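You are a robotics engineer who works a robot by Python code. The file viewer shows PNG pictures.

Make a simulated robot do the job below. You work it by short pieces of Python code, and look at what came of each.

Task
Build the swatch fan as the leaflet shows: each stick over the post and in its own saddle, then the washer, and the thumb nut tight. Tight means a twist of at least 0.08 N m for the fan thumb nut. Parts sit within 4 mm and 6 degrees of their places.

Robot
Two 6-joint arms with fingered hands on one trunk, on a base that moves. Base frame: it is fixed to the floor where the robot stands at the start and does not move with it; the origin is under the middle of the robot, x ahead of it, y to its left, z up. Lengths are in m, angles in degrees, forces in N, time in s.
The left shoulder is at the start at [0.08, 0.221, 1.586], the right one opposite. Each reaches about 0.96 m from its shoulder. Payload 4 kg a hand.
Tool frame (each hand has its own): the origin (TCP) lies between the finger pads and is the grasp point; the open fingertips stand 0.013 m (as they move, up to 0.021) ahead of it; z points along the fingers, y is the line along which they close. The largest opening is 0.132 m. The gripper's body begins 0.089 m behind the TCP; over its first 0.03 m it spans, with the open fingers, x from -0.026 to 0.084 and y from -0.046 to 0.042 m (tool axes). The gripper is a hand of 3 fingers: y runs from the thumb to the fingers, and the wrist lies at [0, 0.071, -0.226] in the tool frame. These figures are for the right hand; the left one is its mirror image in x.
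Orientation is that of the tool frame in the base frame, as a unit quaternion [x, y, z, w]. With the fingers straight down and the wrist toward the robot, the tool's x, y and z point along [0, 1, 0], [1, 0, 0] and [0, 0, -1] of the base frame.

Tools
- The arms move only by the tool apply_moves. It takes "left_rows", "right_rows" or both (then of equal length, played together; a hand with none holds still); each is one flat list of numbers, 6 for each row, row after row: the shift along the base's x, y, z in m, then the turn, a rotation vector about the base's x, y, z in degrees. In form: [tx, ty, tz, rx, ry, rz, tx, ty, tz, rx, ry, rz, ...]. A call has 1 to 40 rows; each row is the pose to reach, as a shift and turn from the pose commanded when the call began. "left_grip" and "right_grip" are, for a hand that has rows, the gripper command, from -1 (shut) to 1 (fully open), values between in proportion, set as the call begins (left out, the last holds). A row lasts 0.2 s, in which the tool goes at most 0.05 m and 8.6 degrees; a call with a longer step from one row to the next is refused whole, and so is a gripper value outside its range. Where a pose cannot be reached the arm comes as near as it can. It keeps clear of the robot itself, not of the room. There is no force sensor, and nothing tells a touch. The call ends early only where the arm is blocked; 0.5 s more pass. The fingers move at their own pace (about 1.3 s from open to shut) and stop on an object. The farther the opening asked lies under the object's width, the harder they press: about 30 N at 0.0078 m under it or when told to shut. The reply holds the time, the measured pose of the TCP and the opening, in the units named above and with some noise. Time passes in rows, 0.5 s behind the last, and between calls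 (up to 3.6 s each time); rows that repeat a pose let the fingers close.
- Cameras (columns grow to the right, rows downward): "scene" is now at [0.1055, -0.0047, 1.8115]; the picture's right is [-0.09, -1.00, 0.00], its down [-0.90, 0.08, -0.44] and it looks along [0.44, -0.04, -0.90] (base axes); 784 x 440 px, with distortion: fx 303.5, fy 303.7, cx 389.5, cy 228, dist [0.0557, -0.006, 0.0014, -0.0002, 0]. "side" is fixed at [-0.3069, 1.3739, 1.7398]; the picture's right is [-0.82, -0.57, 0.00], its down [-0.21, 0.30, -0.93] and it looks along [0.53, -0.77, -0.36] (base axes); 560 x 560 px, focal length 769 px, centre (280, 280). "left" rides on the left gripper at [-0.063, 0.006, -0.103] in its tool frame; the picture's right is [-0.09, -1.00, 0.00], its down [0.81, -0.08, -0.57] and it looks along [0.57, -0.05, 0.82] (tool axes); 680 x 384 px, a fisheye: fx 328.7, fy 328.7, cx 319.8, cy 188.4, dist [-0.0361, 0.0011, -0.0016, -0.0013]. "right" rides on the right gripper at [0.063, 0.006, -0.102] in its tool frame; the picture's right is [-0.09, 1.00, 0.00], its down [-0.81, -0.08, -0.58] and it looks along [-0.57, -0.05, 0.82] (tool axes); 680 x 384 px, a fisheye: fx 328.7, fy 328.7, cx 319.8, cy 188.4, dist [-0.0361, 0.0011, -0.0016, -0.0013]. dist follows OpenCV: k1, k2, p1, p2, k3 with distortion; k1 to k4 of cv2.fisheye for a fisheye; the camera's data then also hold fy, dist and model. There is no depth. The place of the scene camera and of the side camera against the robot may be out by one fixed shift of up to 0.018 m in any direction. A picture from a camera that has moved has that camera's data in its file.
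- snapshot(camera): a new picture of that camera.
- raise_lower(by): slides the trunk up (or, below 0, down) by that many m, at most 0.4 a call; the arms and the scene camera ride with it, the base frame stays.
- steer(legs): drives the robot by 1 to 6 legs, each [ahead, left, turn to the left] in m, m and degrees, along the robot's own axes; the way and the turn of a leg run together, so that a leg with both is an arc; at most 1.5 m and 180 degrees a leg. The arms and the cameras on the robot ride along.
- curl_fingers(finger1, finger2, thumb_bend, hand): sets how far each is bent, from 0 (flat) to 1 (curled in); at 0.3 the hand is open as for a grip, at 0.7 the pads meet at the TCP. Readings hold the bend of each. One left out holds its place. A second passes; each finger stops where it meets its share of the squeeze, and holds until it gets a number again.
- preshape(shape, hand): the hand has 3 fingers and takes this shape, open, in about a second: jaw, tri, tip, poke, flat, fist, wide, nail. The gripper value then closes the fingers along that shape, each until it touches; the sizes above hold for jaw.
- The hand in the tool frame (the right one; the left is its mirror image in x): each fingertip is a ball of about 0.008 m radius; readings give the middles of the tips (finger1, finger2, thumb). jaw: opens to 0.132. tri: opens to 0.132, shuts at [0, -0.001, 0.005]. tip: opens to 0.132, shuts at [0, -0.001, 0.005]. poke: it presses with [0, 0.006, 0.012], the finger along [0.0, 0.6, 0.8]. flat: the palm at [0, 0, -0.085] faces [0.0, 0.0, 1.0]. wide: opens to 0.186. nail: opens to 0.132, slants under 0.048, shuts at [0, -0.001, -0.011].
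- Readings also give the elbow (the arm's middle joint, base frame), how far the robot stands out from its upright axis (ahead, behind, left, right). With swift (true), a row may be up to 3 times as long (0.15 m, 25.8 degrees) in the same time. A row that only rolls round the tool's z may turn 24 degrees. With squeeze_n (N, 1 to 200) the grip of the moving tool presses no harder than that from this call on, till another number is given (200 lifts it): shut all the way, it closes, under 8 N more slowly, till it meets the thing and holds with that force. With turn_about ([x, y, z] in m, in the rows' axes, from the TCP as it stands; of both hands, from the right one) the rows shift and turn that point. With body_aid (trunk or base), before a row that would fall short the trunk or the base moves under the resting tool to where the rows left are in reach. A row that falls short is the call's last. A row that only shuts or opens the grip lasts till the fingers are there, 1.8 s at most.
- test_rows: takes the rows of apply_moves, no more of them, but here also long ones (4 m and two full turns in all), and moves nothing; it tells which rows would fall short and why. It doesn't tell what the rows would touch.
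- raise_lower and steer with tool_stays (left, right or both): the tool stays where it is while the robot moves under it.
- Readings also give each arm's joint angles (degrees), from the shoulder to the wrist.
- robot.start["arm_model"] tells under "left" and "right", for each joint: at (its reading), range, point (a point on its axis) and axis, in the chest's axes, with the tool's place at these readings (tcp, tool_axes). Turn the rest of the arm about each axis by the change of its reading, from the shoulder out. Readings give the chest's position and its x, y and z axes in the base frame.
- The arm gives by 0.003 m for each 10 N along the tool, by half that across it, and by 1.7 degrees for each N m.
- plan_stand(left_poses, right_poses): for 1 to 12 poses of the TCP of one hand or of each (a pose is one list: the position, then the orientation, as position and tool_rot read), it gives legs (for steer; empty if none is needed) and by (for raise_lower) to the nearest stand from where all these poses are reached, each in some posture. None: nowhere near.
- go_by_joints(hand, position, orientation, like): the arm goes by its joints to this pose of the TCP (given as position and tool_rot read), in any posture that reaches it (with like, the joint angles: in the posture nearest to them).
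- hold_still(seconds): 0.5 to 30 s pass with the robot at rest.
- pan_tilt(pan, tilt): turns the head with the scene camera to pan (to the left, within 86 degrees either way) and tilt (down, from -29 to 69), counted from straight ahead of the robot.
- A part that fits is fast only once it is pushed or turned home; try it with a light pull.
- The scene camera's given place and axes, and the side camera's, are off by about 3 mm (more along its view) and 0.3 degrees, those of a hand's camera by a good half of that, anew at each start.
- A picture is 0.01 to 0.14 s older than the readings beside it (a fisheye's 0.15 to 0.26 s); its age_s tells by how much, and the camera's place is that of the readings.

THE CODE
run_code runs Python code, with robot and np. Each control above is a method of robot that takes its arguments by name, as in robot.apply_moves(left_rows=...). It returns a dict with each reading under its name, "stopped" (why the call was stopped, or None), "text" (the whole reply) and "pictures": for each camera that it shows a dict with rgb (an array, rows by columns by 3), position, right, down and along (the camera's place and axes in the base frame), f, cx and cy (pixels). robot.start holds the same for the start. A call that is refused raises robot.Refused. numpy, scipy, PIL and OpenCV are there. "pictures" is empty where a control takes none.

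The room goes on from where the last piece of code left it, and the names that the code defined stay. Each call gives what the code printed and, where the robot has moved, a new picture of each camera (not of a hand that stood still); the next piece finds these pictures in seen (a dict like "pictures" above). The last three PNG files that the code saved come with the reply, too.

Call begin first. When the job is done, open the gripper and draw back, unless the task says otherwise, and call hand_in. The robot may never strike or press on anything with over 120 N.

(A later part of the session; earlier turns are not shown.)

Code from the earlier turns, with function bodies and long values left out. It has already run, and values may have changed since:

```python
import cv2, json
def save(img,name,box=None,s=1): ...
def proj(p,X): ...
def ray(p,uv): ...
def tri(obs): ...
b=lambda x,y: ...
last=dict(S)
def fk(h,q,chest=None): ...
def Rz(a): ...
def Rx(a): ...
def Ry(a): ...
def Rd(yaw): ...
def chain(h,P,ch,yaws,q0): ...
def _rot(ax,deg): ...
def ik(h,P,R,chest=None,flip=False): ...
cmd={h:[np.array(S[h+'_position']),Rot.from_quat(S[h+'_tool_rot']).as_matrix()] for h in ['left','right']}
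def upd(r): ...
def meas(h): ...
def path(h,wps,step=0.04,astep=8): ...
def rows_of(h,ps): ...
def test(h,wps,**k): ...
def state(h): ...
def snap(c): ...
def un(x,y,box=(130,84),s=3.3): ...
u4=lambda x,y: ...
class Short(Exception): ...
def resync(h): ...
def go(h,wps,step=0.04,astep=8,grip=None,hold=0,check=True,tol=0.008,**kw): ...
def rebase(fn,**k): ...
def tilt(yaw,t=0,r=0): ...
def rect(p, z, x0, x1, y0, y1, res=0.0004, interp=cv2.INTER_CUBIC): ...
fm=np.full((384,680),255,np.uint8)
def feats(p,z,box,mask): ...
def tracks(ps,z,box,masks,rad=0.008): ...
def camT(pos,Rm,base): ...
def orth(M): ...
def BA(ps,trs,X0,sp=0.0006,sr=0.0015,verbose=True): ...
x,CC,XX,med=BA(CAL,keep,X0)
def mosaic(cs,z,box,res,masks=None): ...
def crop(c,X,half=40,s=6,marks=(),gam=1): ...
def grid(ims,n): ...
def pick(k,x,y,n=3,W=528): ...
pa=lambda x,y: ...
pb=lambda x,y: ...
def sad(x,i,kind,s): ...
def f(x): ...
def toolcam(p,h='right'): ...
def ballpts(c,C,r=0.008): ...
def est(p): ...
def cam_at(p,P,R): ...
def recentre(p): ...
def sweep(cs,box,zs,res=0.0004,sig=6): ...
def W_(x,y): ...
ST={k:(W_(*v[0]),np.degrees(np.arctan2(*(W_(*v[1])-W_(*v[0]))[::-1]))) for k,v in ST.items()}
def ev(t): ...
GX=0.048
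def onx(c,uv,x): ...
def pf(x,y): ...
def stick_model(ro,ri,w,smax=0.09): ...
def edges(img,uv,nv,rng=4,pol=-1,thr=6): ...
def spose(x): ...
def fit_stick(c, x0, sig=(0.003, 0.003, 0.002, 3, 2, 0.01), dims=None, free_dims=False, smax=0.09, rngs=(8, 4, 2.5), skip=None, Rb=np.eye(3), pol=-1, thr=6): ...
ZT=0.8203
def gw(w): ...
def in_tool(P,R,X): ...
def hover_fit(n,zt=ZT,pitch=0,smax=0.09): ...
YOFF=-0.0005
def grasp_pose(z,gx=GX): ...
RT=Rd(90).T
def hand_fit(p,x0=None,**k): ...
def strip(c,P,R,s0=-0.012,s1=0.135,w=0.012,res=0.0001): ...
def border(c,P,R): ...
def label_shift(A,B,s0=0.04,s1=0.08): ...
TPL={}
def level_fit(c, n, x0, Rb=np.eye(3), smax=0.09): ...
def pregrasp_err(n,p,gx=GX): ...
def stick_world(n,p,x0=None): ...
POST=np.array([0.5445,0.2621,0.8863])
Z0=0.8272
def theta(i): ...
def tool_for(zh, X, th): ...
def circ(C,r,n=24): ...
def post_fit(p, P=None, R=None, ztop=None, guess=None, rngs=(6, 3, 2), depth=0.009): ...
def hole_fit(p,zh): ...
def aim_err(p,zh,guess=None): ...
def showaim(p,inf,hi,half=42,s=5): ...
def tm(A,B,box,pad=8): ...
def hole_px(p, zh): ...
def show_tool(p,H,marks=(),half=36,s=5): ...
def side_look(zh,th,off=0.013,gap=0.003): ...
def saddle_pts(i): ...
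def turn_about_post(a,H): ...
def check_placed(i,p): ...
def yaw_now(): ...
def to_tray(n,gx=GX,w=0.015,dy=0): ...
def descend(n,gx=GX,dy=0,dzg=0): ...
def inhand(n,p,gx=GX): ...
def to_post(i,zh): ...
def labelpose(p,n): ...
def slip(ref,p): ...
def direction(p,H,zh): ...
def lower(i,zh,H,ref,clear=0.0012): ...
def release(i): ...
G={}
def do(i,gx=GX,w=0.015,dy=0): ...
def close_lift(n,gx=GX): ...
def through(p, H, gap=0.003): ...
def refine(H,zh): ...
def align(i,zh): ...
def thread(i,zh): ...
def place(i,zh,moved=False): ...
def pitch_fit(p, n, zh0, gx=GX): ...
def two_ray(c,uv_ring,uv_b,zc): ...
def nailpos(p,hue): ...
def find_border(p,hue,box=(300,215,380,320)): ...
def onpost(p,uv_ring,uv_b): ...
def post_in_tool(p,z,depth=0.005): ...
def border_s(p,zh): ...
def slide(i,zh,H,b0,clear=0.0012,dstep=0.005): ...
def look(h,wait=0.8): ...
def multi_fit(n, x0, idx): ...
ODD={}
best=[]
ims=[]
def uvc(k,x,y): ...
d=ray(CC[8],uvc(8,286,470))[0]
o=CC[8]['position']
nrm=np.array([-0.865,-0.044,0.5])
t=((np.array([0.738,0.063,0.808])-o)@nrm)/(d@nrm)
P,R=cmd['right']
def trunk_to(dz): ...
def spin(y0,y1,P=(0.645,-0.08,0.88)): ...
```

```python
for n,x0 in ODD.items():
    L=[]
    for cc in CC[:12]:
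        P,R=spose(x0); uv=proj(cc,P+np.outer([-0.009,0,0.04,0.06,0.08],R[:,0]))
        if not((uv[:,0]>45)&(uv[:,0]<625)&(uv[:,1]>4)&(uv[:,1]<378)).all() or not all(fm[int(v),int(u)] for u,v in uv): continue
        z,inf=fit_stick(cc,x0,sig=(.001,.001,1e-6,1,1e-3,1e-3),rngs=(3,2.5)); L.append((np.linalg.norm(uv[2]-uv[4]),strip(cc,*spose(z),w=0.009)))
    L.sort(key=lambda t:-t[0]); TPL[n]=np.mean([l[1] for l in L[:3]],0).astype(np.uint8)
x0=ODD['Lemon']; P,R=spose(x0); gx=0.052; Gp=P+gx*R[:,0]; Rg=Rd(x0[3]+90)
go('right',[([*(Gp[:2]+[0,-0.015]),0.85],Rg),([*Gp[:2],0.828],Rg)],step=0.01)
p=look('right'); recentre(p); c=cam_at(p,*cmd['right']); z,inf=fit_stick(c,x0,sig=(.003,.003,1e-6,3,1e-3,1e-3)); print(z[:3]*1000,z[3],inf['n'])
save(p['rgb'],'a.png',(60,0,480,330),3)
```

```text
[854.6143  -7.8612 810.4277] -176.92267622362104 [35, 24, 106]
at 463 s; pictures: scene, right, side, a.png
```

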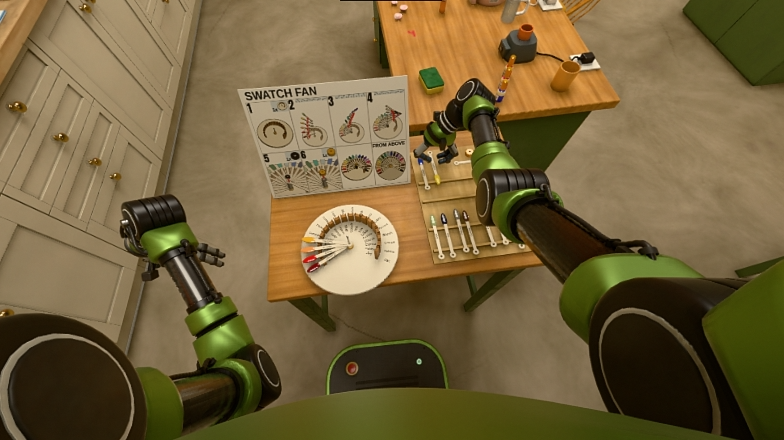

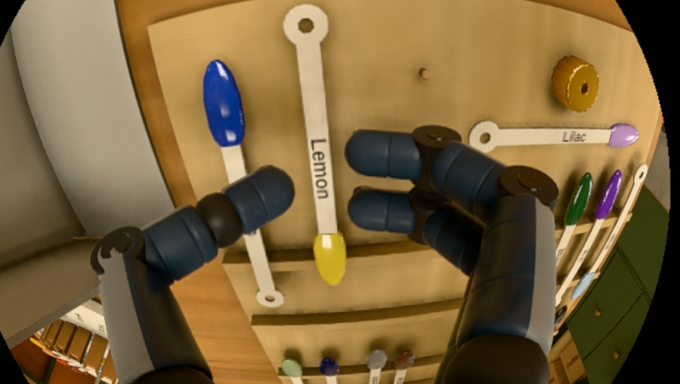

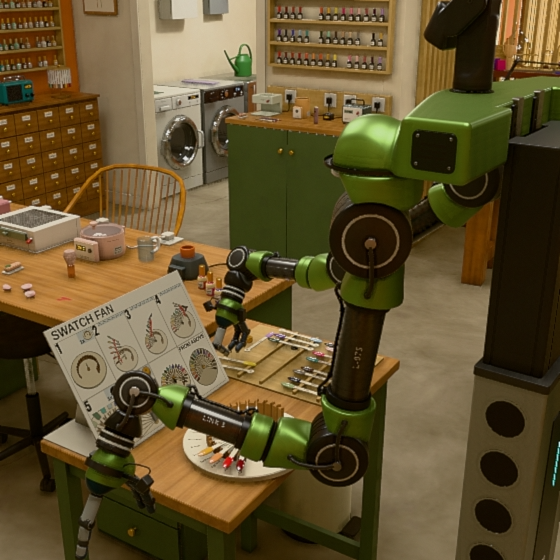

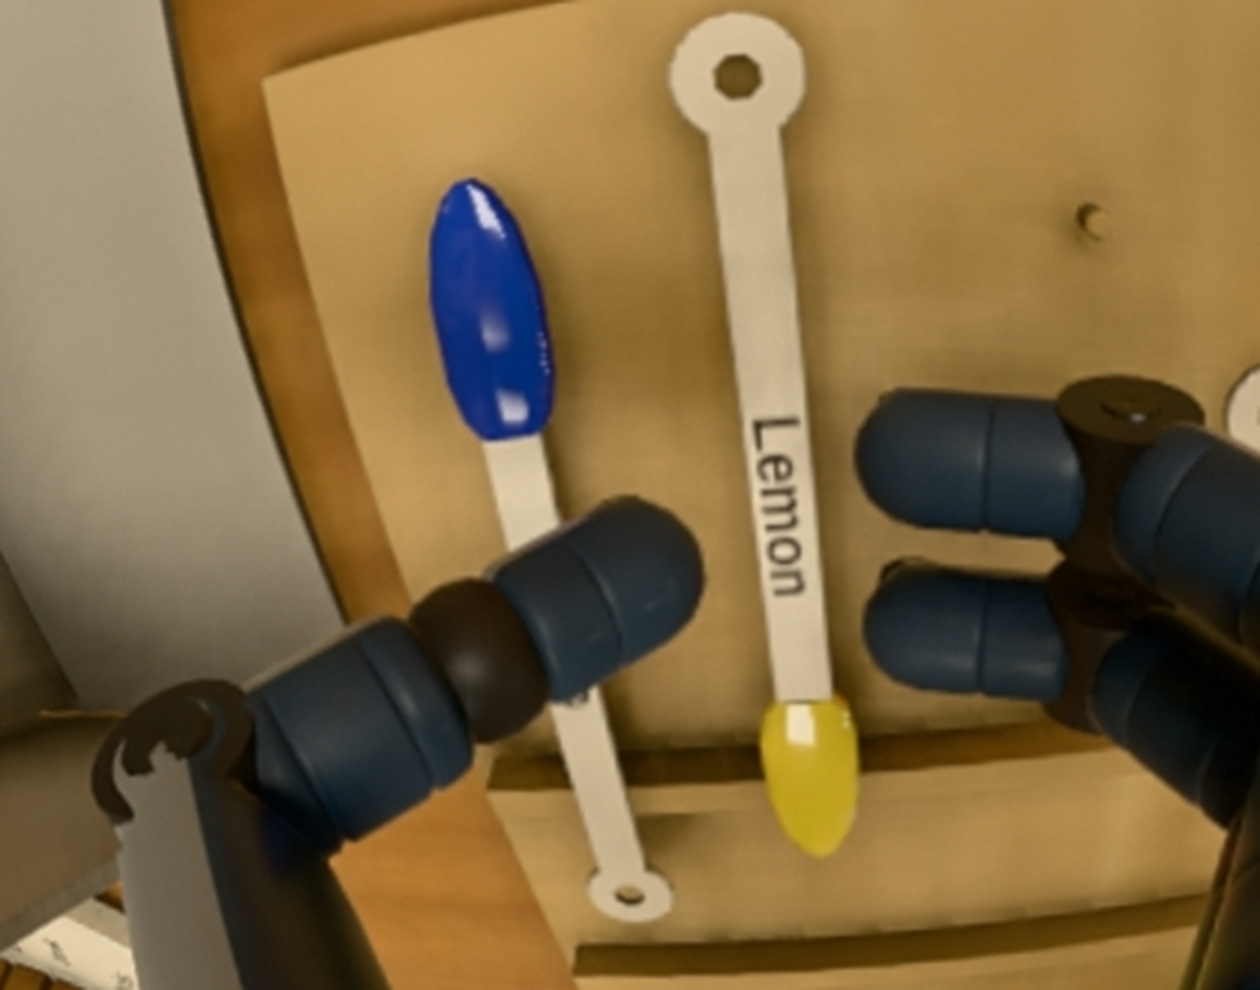

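```python
n='Lemon'; x0=z[:6].copy(); P,R=spose(x0); Gp=P+gx*R[:,0]-YOFF*Rg[:,1]
go('right',[([*Gp[:2],0.815],Rg),([*Gp[:2],0.8095],Rg)],step=0.003)
def rel_fit(p,n,x0,Rref=None):
    P,R=est(p); R=R if Rref is None else Rref; zz,inf=level_fit(cam_at(p,P,R),n,x0); return R.T@(zz[:3]-P),zz,inf,P
Rref=None
for k in range(7):
    p=look('right',0.5)
    if Rref is None: Rref=est(p)[1]
    t,zz,inf,P=rel_fit(p,n,x0,Rref); print(round(cmd['right'][0][2],4),round(P[2],4),(t*1000).round(2),inf['q'],p['tips'][:,2])
    if k>0 and tprev-t[2]<0.0004 and P[2]<0.8065: break
    tprev=t[2]; go('right',[(cmd['right'][0]-[0,0,0.001],Rg)])
```

```text
0.8095 0.8096 [52.44 -1.87 -1.64] 0.55 [-0.0099 -0.011  -0.0113]
0.8085 0.8087 [52.86 -1.44 -2.86] 0.57 [-0.0099 -0.011  -0.0113]
0.8075 0.8078 [52.91 -1.03 -3.84] 0.57 [-0.0099 -0.011  -0.0113]
0.8065 0.8062 [52.9  -1.63 -5.08] 0.54 [-0.0099 -0.011  -0.0113]
0.8055 0.8053 [52.31 -1.35 -6.33] 0.52 [-0.0099 -0.011  -0.0113]
0.8045 0.804 [52.56 -1.1  -7.11] 0.56 [-0.0099 -0.011  -0.0113]
0.8035 0.8044 [52.59 -0.78 -6.79] 0.53 [-0.0099 -0.011  -0.0117]
at 473 s; pictures: scene, right, side
```

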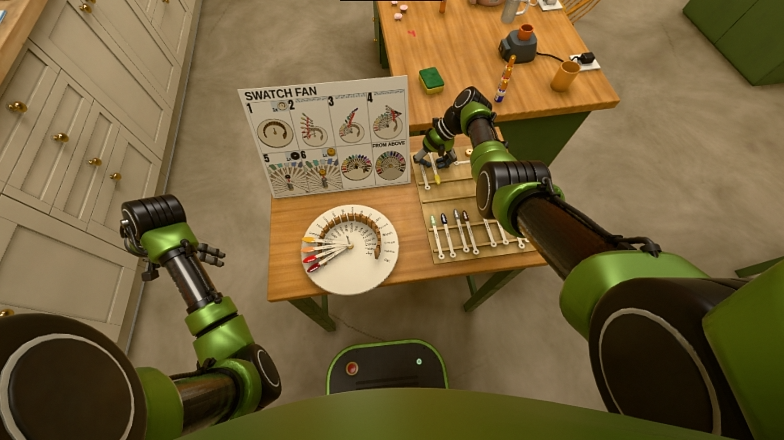

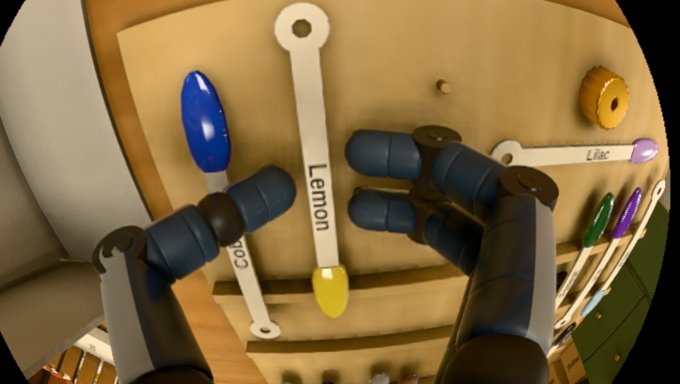

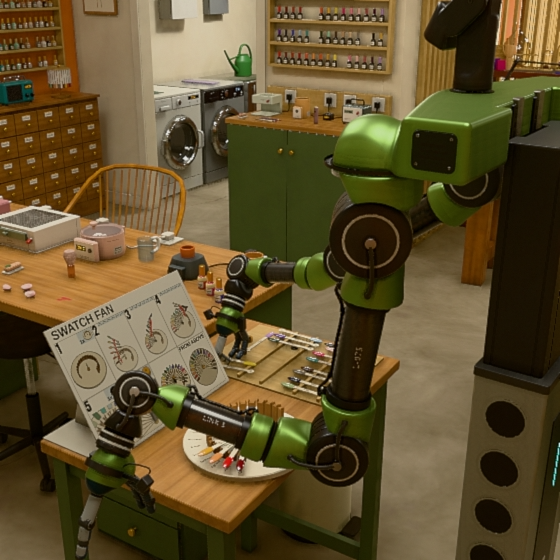

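```python
go('right',[(cmd['right'][0]+[0,0,0.0007],Rg)])
pre=look('right',0.5)
go('right',[tuple(cmd['right'])],grip=-1,squeeze_n=5,hold=8)
pc=look('right'); print(last['right_gripper_width'],pc['tips'])
go('right',[(cmd['right'][0]+[0,0,0.006],Rg)],step=0.003)
pl=look('right',1.5); print(last['right_gripper_width'],pl['tips'])
save(np.hstack([q['rgb'][0:330,230:410] for q in (pre,pc,pl)]),'a.png',None,3)
```

```text
0.0053 [[ 0.0125  0.0094 -0.0111]
 [-0.0119  0.0104 -0.0107]
 [ 0.0007 -0.0108 -0.0137]]
0.002 [[ 0.012   0.0082 -0.0117]
 [-0.0122  0.008  -0.0115]
 [-0.0004 -0.01   -0.0127]]
at 480 s; pictures: scene, right, side, a.png
```

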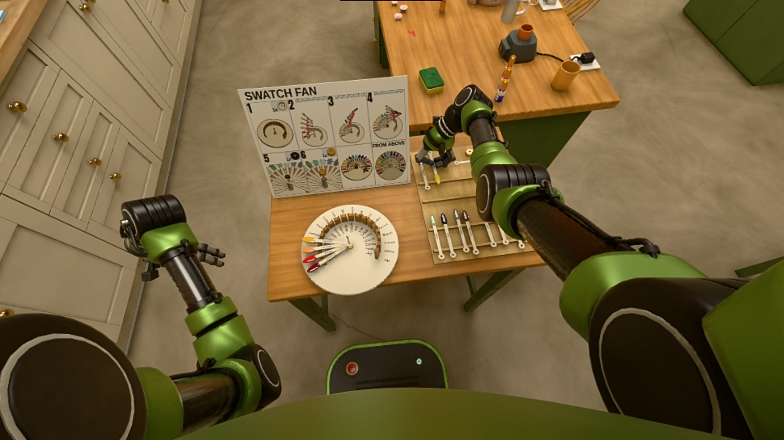

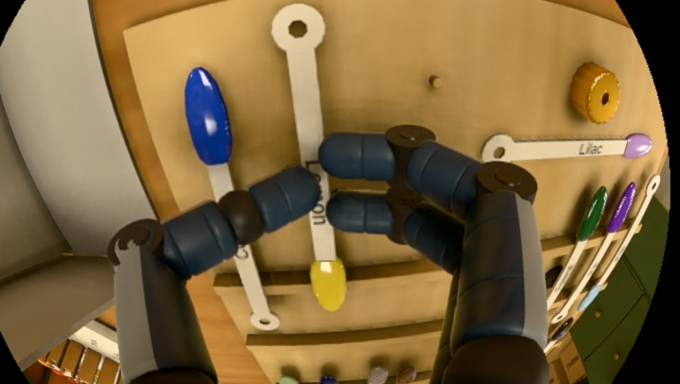

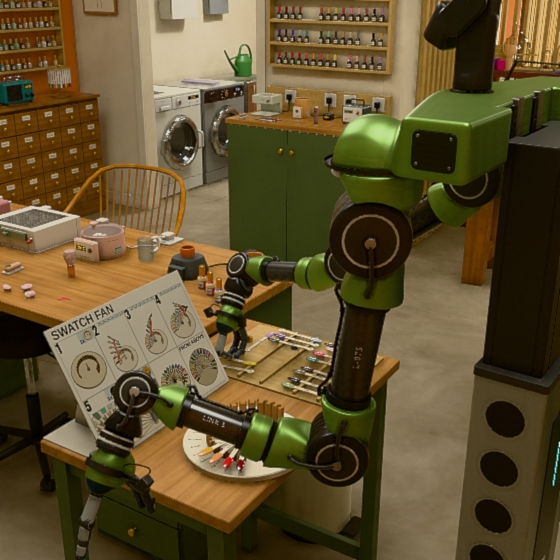

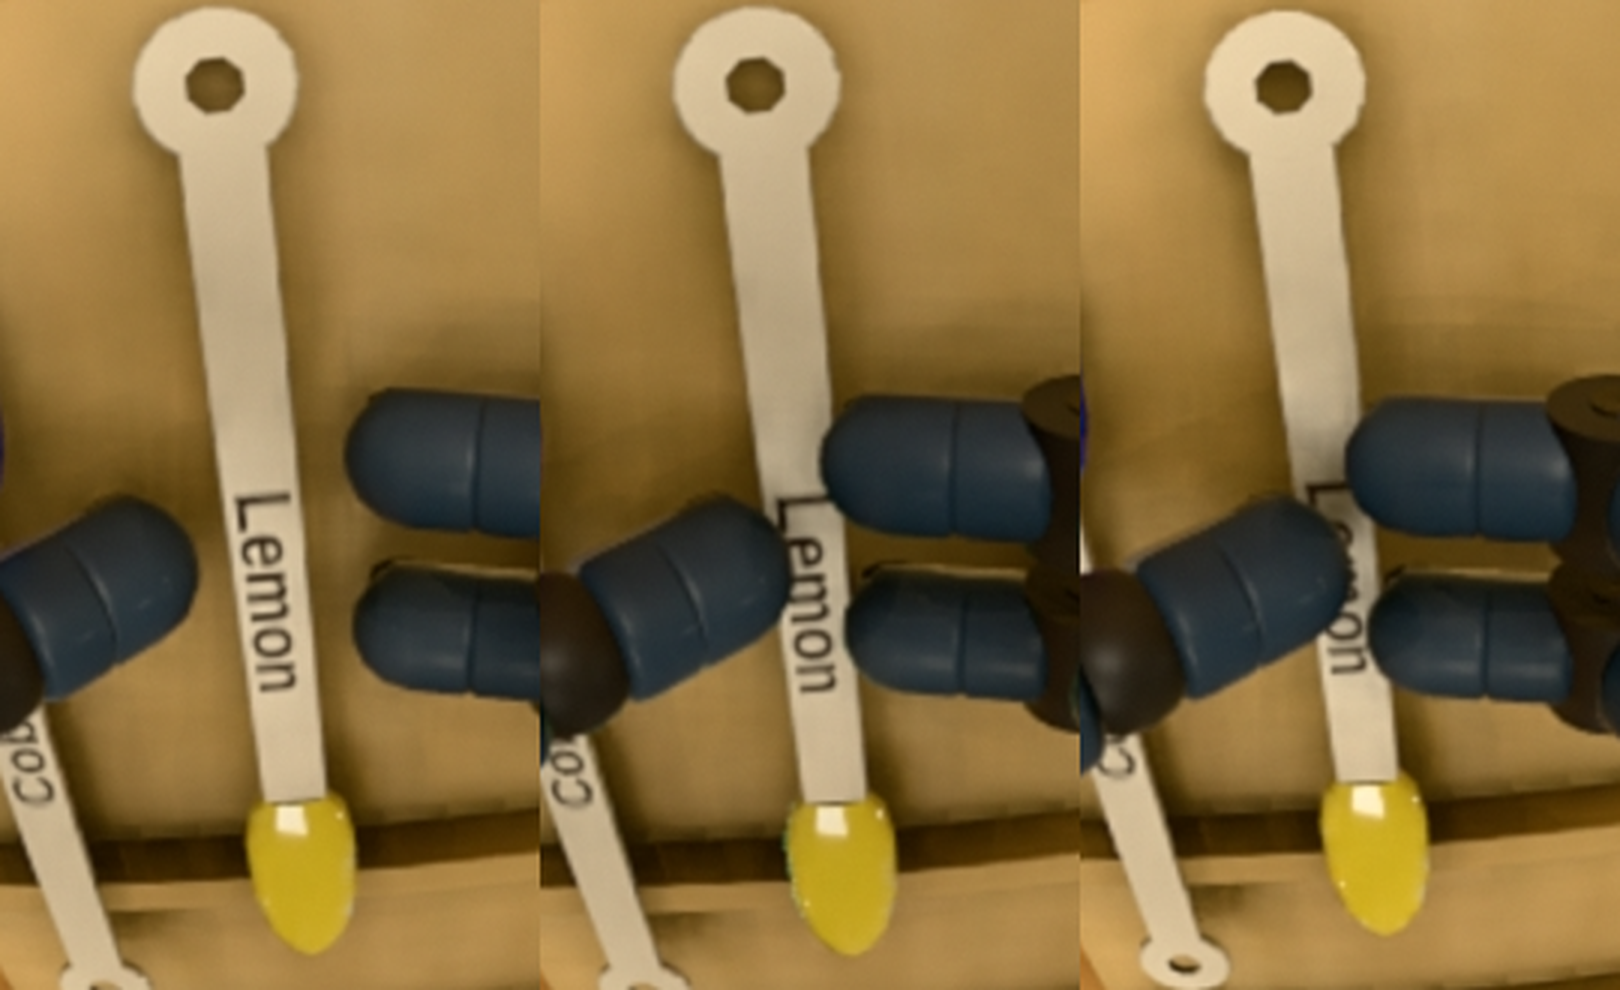

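```python
go('right',[(cmd['right'][0]+[0,0,0.006],Rg)],step=0.003)
pl2=look('right',1.5); print(last['right_gripper_width'],pl2['tips'])
save(np.hstack([q['rgb'][0:330,230:410] for q in (pl,pl2)]),'a.png',None,3)
```

```text
0.0009 [[ 0.0128  0.0089 -0.0098]
 [-0.0125  0.0084 -0.0093]
 [ 0.     -0.0084 -0.0136]]
at 482 s; pictures: scene, right, side, a.png
```

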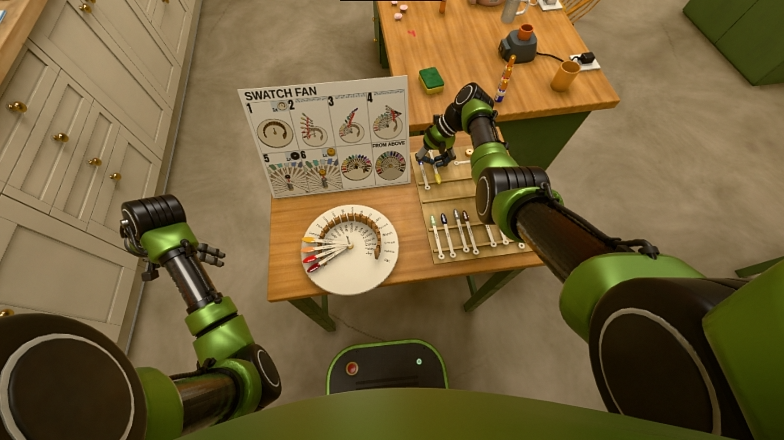

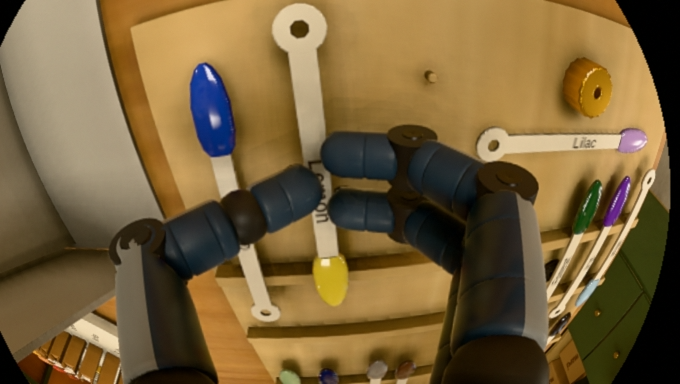

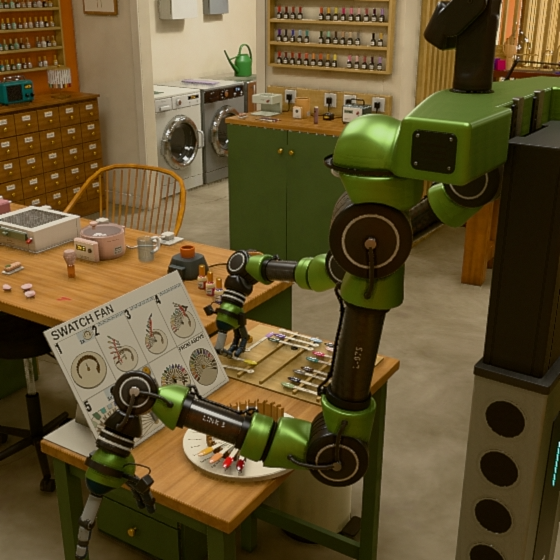

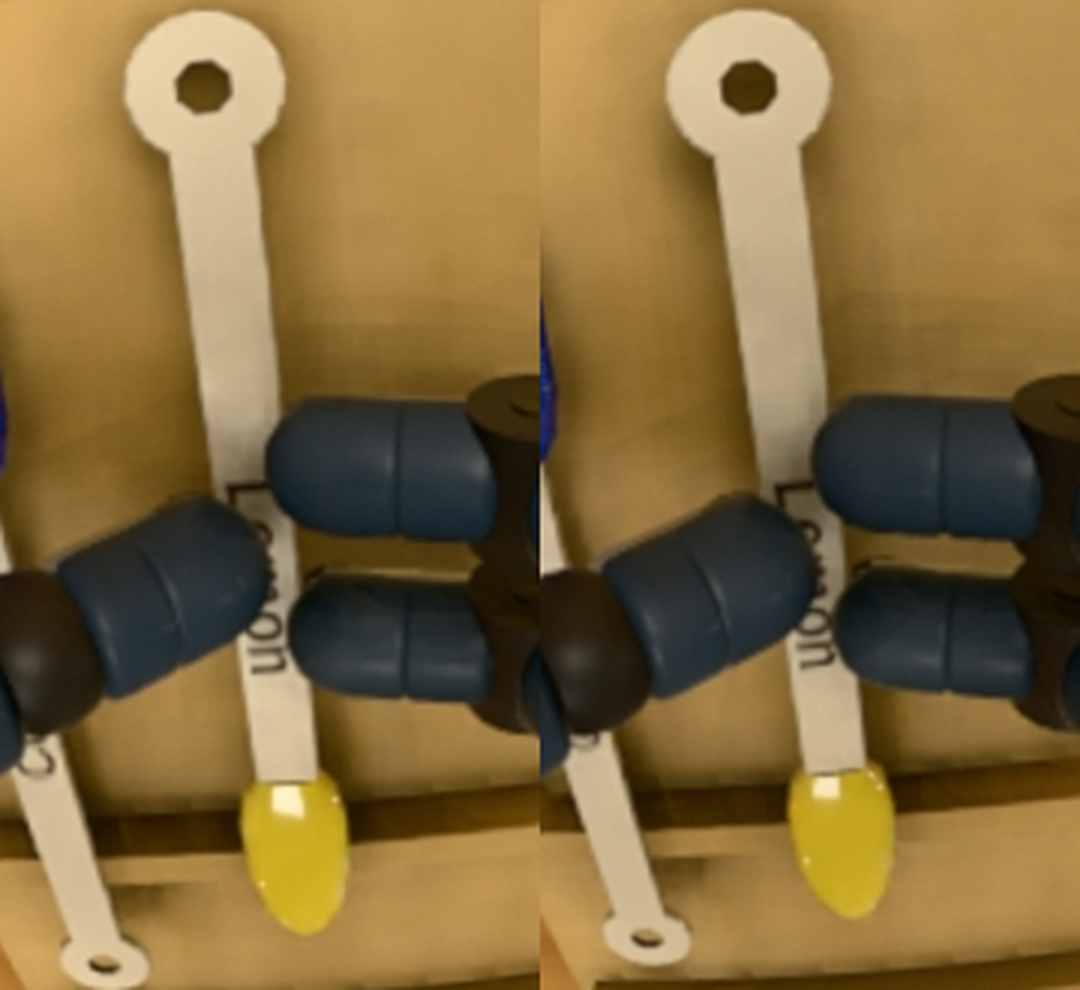

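```python
ch=np.array([0.113,0.192,1.582]); print([(x_,round(min(ik('right',[x_,-0.08,0.85],Rd(y),ch)[1] for y in range(-90,91,15)))) for x_ in (0.58,0.60,0.62,0.64)])
go('right',[([*cmd['right'][0][:2],0.832],Rg),([0.77,-0.05,0.85],Rg),([0.72,-0.08,0.85],Rd(-87))],step=0.01)
trunk_to(-0.10); go('right',[([0.65,-0.08,0.85],Rd(-87))],step=0.02); trunk_to(-0.04)
q=look('right'); save(q['rgb'][0:330,230:410],'a.png',None,2)
```

```text
[(0.58, 8), (0.6, 11), (0.62, 16), (0.64, -51)]
trunk -0.1 [ 0.3 -0.6 -1.3]
trunk -0.04 [0.4 0.5 1.4]
at 495 s; pictures: scene, right, left, side, a.png
```

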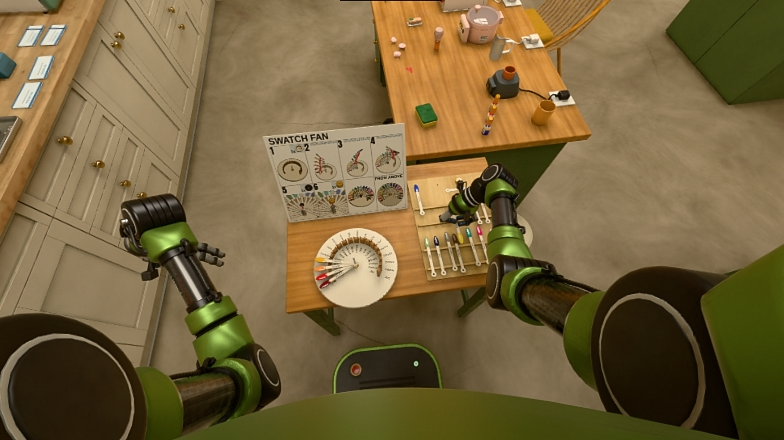

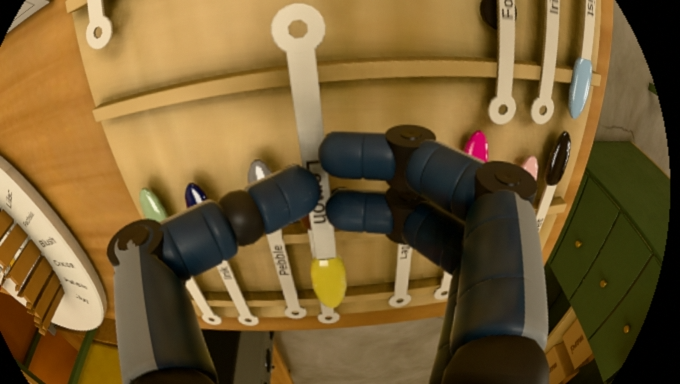

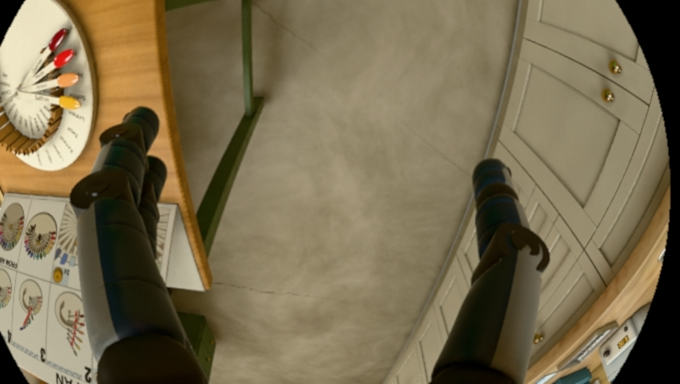

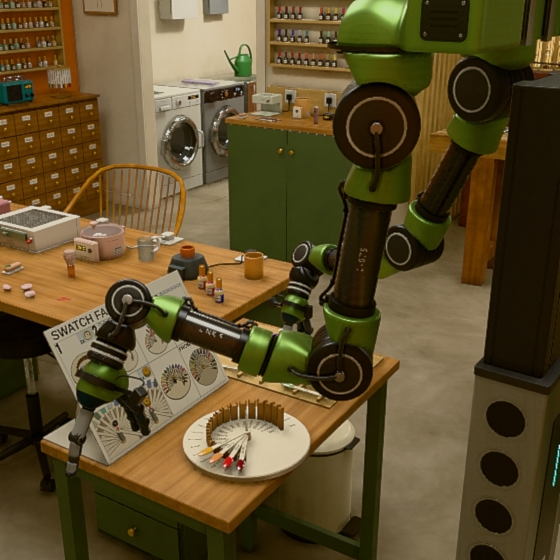

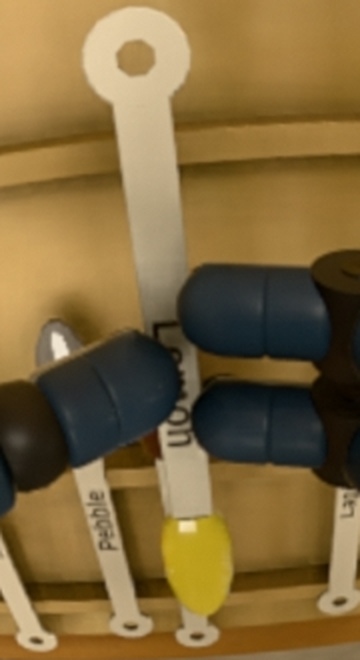

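```python
def lay(n,ring,th=3.0,gx=0.052,ztop=-0.008):
    p=look('right'); recentre(p)
    z,inf=fit_stick(toolcam(p),[gx,-0.001,ztop,0,0,0],sig=(.003,.003,1e-6,3,1e-3,1e-3),Rb=RT,skip=(0.035,0.07)); print('in hand',z[:3]*1000,z[3],inf['n'],border_s(p,z))
    P1,R1=tool_for(z,[*ring,ZT+0.0008],th); go('right',[(P1+[0,0,0.025],R1),(P1+[0,0,0.006],R1)],step=0.01); recentre(look('right')); go('right',[(P1,R1)],step=0.002)
    q0=look('right',0.5); go('right',[tuple(cmd['right'])],grip=gw(0.026),hold=4); q1=look('right',0.5)
    go('right',[(P1+[0,0,0.035],R1)],step=0.007); ST[n]=(np.array(ring),th)
    save(np.hstack([q['rgb'][0:330,230:410] for q in (q0,q1)]),'a.png',None,2)
spin(-87,93,(0.61,-0.08,0.85))
trunk_to(-0.10)
go('right',[([0.70,-0.082,0.85],Rd(93))],step=0.02)
lay('Lemon',[0.657,-0.085])
```

```text
trunk -0.003 [ 0.1 -0.4 -1.3]
trunk -0.1 [-0.5 -0.4  1.4]
in hand [52.5255 -1.5405 -8.    ] 0.6022712607942668 [16, 14, 32] 93.6
at 519 s; pictures: scene, right, left, side, a.png
```

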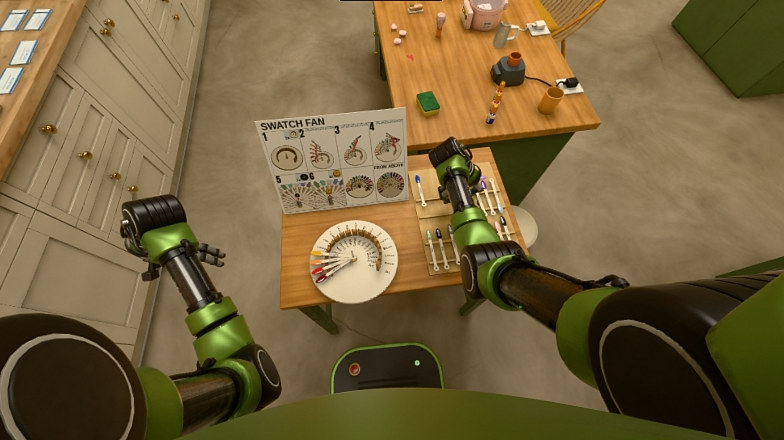

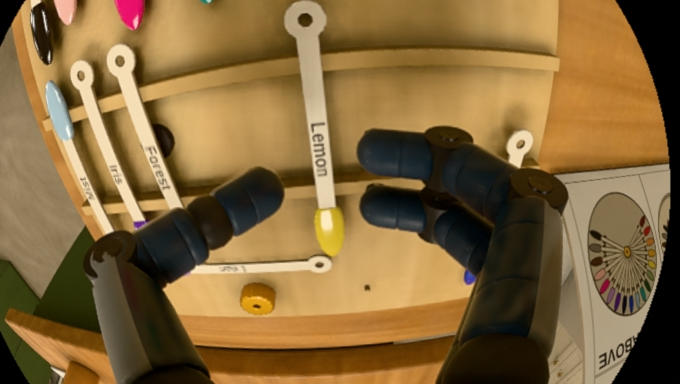

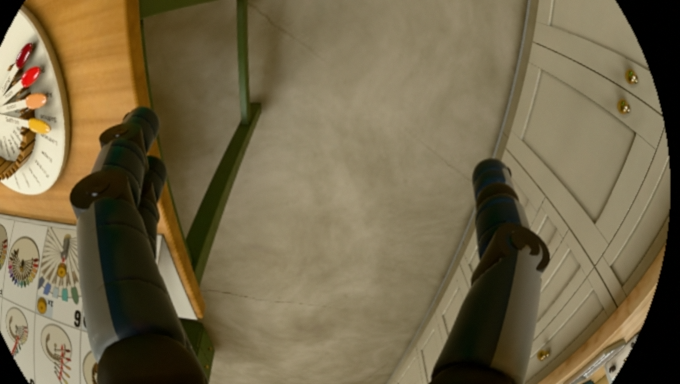

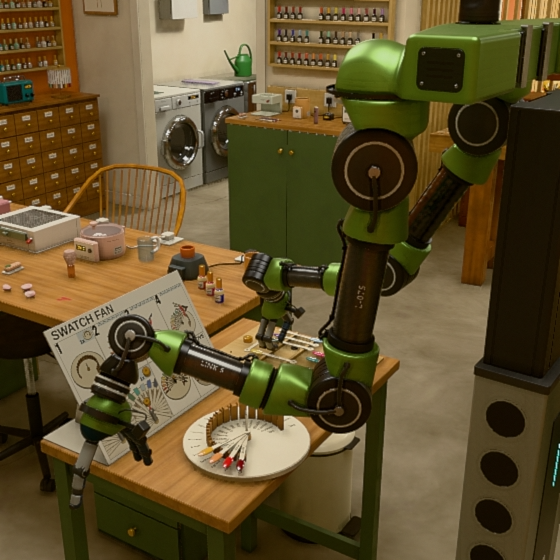

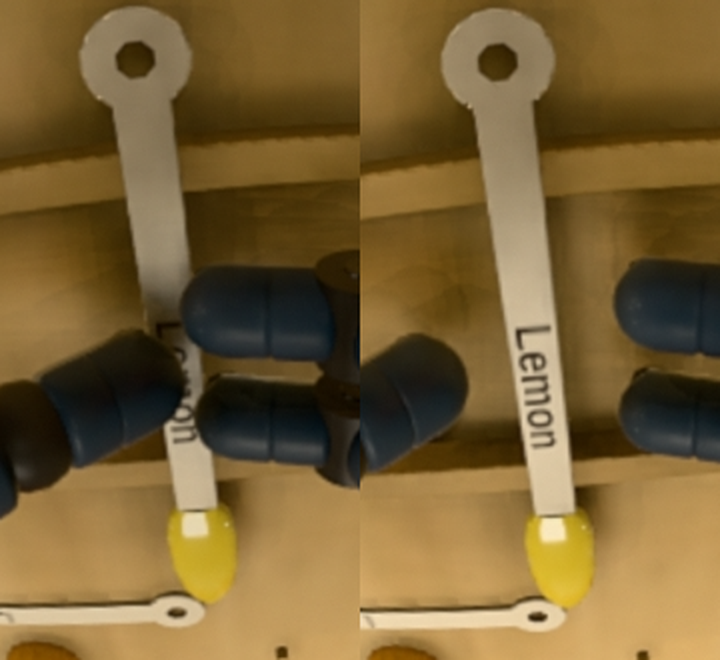

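```python
ZB=0.0028
def inhand(n,p,gx=GX):
    zh,inf=level_fit(toolcam(p),n,[gx,0,0.0013,0,0,0],RT); print('in hand',(zh[:3]*1000).round(2),round(zh[3],2),inf['n'],inf['q'],'w',last['right_gripper_width'],'border',border_s(p,zh)); return zh,inf
def close_lift(n,gx=GX):
    go('right',[tuple(cmd['right'])],grip=-1,squeeze_n=5,hold=8)
    go('right',[(cmd['right'][0]+[0,0,0.008],cmd['right'][1])],step=0.003)
    p=look('right'); zh,inf=inhand(n,p,gx); assert last['right_gripper_width']>0.002 and inf['q']>0.4 and -0.0005<zh[2]<0.003,'bad hold'
    go('right',[(cmd['right'][0]+[0,0,0.02],cmd['right'][1])],step=0.01)
    return zh,p
def thread(i,zh):
    H,ref,ims=align(i,zh); G['ims']=ims; b0=border_s(ref,zh)
    for k in range(4):
        Ph=cmd['right'][0].copy(); R=cmd['right'][1]; bs=[]
        for dz in (0.0050,0.0070,0.0095):
            go('right',[(Ph-[0,0,dz],R)],step=0.0015); p=look('right',0.5); bs.append(border_s(p,zh))
            if bs[-1]<b0-1.6: break
        print('  thread',b0,bs)
        if bs[-1]>=b0-1.6: break
        assert k<3,'not threaded'
        go('right',[(Ph,R)],step=0.002); H,ref,ims[1]=refine(H,zh); b0=border_s(ref,zh); assert b0>91,'pitched'
    ims.append(show_tool(p,H,half=21,s=10)); return H,b0,ims
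def finish(i,zh,H,b0,ims):
    p,im=slide(i,zh,H,b0); p,st_=release(i)
    top=np.hstack(ims+[im]); st_=cv2.resize(st_,(top.shape[1],int(st_.shape[0]*top.shape[1]/st_.shape[1])))
    save(np.vstack([top,st_]),'a.png',None,0.7)
def place(i,zh,moved=False):
    if not moved: to_post(i,zh)
    H,b0,ims=thread(i,zh); G.update(H=H,b0=b0,ims=ims); save(np.hstack(ims),'a.png',None,0.7)
    finish(i,zh,H,b0,ims)
np.set_printoptions(legacy='1.25')
upd(robot.preshape(shape='tip',hand='right')); go('right',[tuple(cmd['right'])],grip=gw(0.016),hold=5)
trunk_to(-0.08)
do(4)
```

```text
trunk -0.08 [ 1.2 -0.6 -0.3]
Lemon world [657.5864 -85.5114 820.53  ] [2.88 0.  ] [31, 24, 106] 0.25 0.59
Lemon world [658.053  -85.6498 820.5404] [2.88 0.  ] [34, 23, 105] 0.27 0.56
  corr [ 0.1   0.68 -1.56]
Lemon world [657.7045 -85.1075 821.3071] [2.92 0.  ] [33, 23, 100] 0.3 0.57
  corr [ 0.06 -0.8   0.76]
Lemon world [657.2023 -84.458  820.6755] [2.86 0.  ] [32, 23, 102] 0.32 0.55
  corr [ 0.02  0.37 -0.48]
in hand [47.66 -0.71  1.4 ] 0.76 [31, 19, 88] 0.51 w 0.0021 border 92.9
post [544.84 262.42] 28 / 31 hole [47.6  -0.11] 21 2.96 z err 0.08
  hole [-0.1 -0. ] 22 err [0.  0.4] 59.2 18
  thread 94.5 [94.5, 94.4, 94.4]
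  slide 94.5 [(94.5, -0.2, -0.1), (94.2, 0.3, 0.4), (94.5, -0.1, 0.0), (94.5, -0.1, -0.2), (93.7, -0.1, 0.1), (93.7, -0.1, 0.2), (93.7, -0.1, -0.0)]
  dir off 0.51 now 0.6 [23, 13, 41] z -0.14
placed Lemon (0.00016926021, 0.6296986937522888)
at 567 s; pictures: scene, right, left, side, a.png
```

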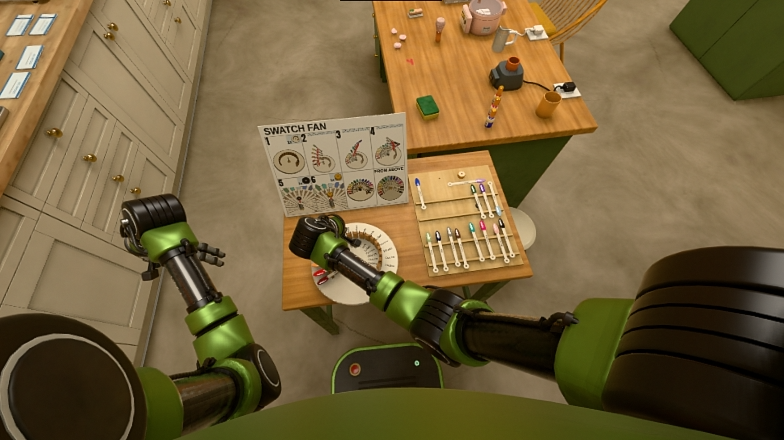

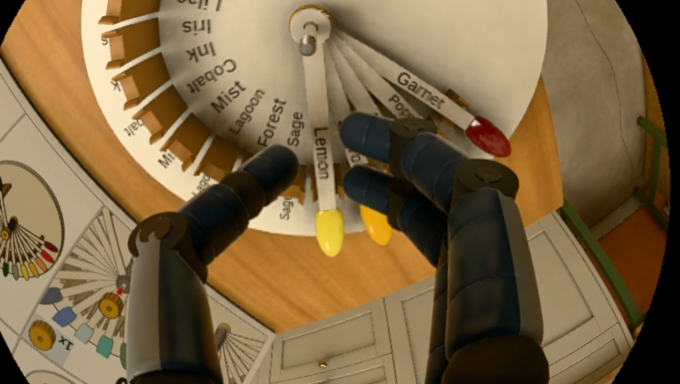

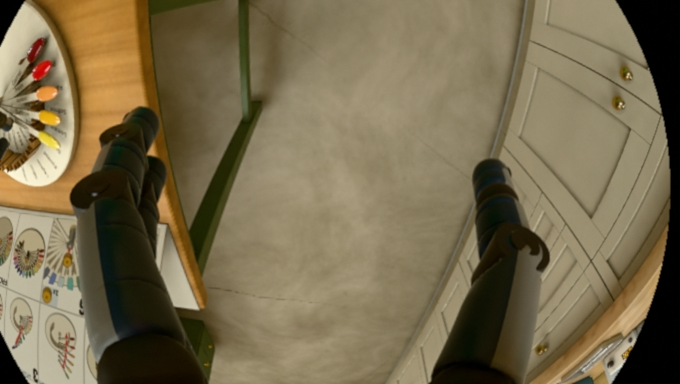

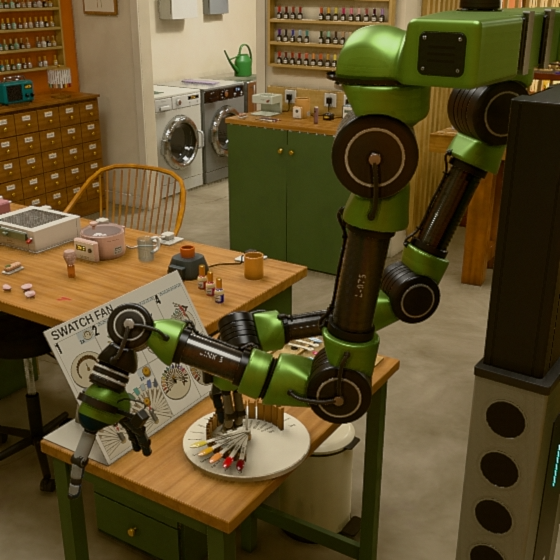

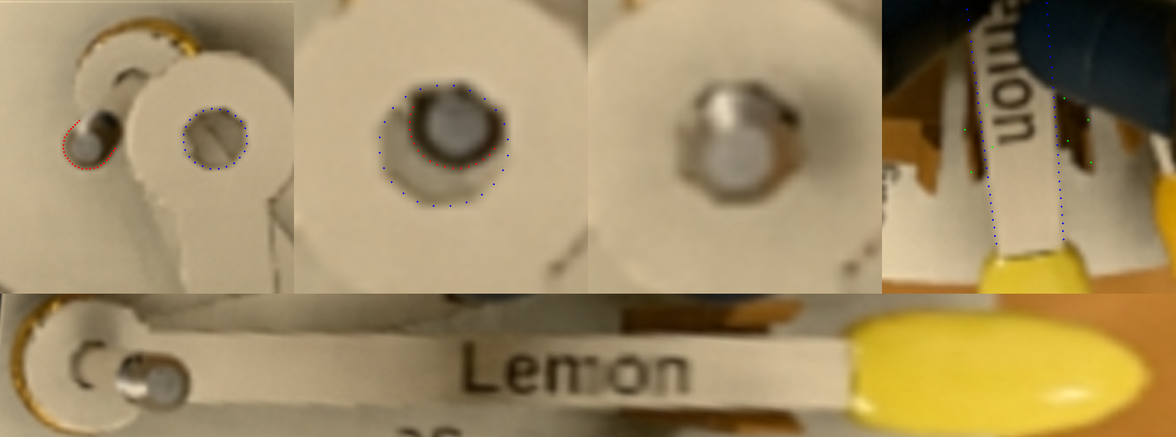

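```python
def close_lift(n,gx=GX):
    go('right',[tuple(cmd['right'])],grip=-1,squeeze_n=5,hold=8)
    go('right',[(cmd['right'][0]+[0,0,0.008],cmd['right'][1])],step=0.003)
    p=look('right'); zh,inf=inhand(n,p,gx); assert last['right_gripper_width']>0.0008 and inf['q']>0.4 and -0.0005<zh[2]<0.003,'bad hold'
    go('right',[(cmd['right'][0]+[0,0,0.02],cmd['right'][1])],step=0.01)
    return zh,p
do(5)
```

```text
Sage world [491.3634  15.0125 821.3614] [3.05 0.  ] [34, 24, 106] 0.2 0.59
Sage world [490.7216  15.7068 821.4806] [3.03 0.  ] [33, 23, 103] 0.31 0.62
  corr [-0.89 -0.45 -0.6 ]
Sage world [491.7105  15.2595 820.8507] [2.97 0.  ] [31, 24, 104] 0.32 0.61
  corr [ 0.38 -0.44 -0.24]
in hand [47.36 -0.13  1.51] -0.36 [34, 22, 87] 0.52 w 0.0055 border 93.3
post [544.23 262.54] 27 / 31 hole [47.36  0.06] 20 2.91 z err 1.61
  hole [-0.1 -0.1] 19 err [-0.4 -0.1] 61.1 20
  thread 94.0 [94.0, 93.5, 93.5]
  slide 94.0 [(92.1, -0.2, -0.2), 'back', 93.8, (92.8, -0.5, -0.7), (93.2, -0.4, -0.3), (93.2, 0.0, 0.1), (93.4, -0.3, -0.2), (92.4, 0.5, -0.2), (93.2, -0.2, -0.2)]
  dir off -0.77 now 0.76 [25, 11, 45] z 0.68
placed Sage (0.000639841, 0.7610997557640076)
at 608 s; pictures: scene, right, side, a.png
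```

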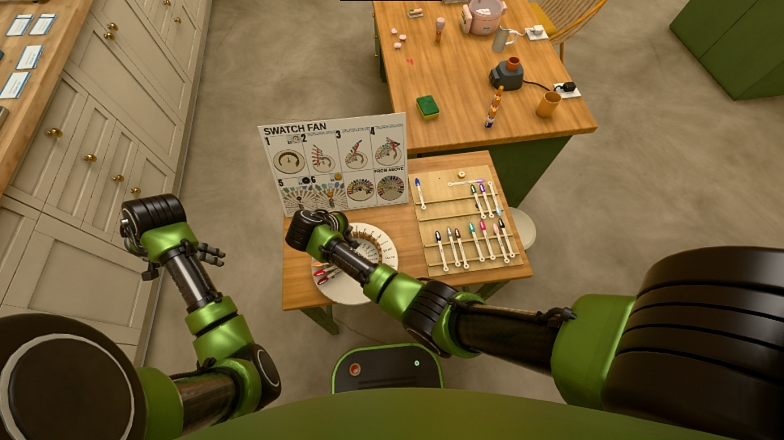

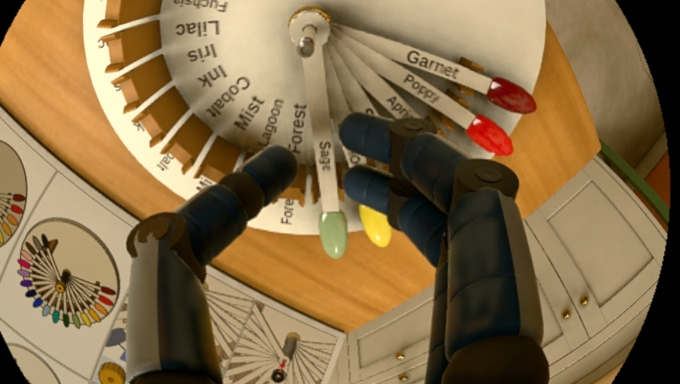

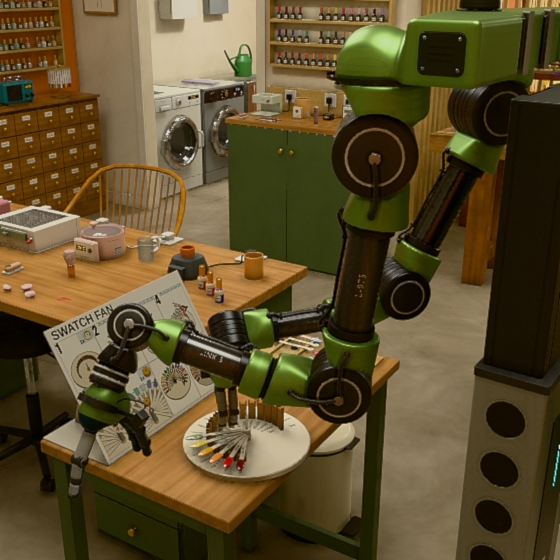

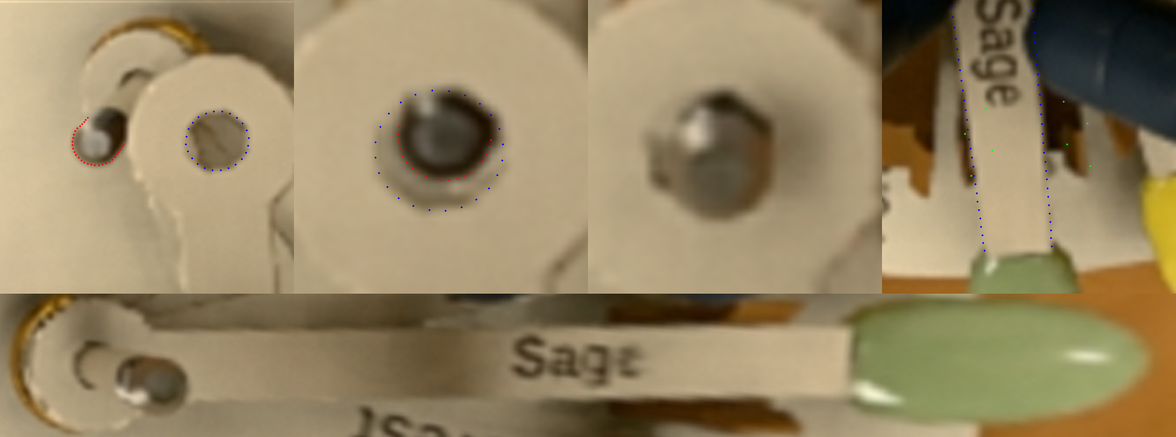

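```python
def slide(i,zh,H,b0,clear=0.0012,dstep=0.005):
    zf=Z0+0.0024*i+0.0123+clear; errs=[]; log=[]; bprev=b0; tries=0; e=np.zeros(3)
    while True:
        P,R=cmd['right']; zoff=np.mean(errs[-4:]) if errs else 0; rem=P[2]+zoff-zf
        if rem<0.0015 and errs: break
        dz=max(0,min(dstep,rem-0.0005)); go('right',[(P+R@e-[0,0,dz],R)],step=0.0017)
        p=look('right',0.4); Pe,Re=est(p); errs.append(Pe[2]-cmd['right'][0][2]); b=border_s(p,zh)
        T,nn=post_in_tool(p,Pe[2]-H[2]-0.001); e=(T-H)*[1,1,0]; log.append((b,round(e[0]*1000,1),round(e[1]*1000,1)))
        if nn<16 or np.linalg.norm(e)>0.002: e=np.zeros(3)
        e=np.where(abs(e)>0.0003,0.6*e,0)
        if b<bprev-1.3 or b<b0-3:
            tries+=1; log.append('back')
            if tries>3 or b<b0-4.5: print(log); raise AssertionError('ring drags')
            P,R=cmd['right']; go('right',[(P+R@e+[0,0,0.002],R)]); e=np.zeros(3); b=border_s(look('right',0.4),zh); log.append(b)
        bprev=b
    print('  slide',b0,log); ds=[]
    for k in range(5):
        d,z,hi=direction(p,H,zh); a_=(theta(i)-d+180)%360-180; ds.append(round(a_,2)); assert abs(a_)<3.5,a_
        if abs(a_)<0.5+0.08*k and (k>0 or abs(cmd['right'][0][2]+np.mean(errs[-4:])-zf)<0.0008): break
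        assert k<4,ds
        P,R=cmd['right']; C=P+R@H; a_*=0.7; Pn=C+Rz(a_)@(P-C); Pn[2]=zf-np.mean(errs[-4:])
        go('right',[(Pn,Rz(a_)@R)]); p=look('right',0.5)
    print('  dir',ds,hi['n'],'z',round((est(p)[0][2]-zf)*1000,2))
    P,R=est(p); im=crop(cam_at(p,P,R),np.r_[POST[:2],Z0+0.0024*i+0.005]+0.082*ev(theta(i)),42,5,[(saddle_pts(i),(0,255,0)),(hi['X']@R.T+P,(0,0,255))])[0]
    return p,im
n='Forest'; to_tray(n); p=look('right'); z=stick_world(n,p); c=cam_at(p,*cmd['right'])
P,R=spose(z); im=strip(c,P-[0,0,0.009],R,s0=0,s1=0.09,w=0.035)
for s in range(0,90,10): cv2.line(im,(s*10,0),(s*10,15),(0,255,0),1)
cv2.line(im,(0,350),(899,350),(0,255,0),1)
save(im,'a.png')
```

```text
Forest world [ 661.9053 -171.5604  820.3528] [5.14 0.  ] [33, 24, 104] 0.22 0.87
at 612 s; pictures: scene, right, side, a.png
```

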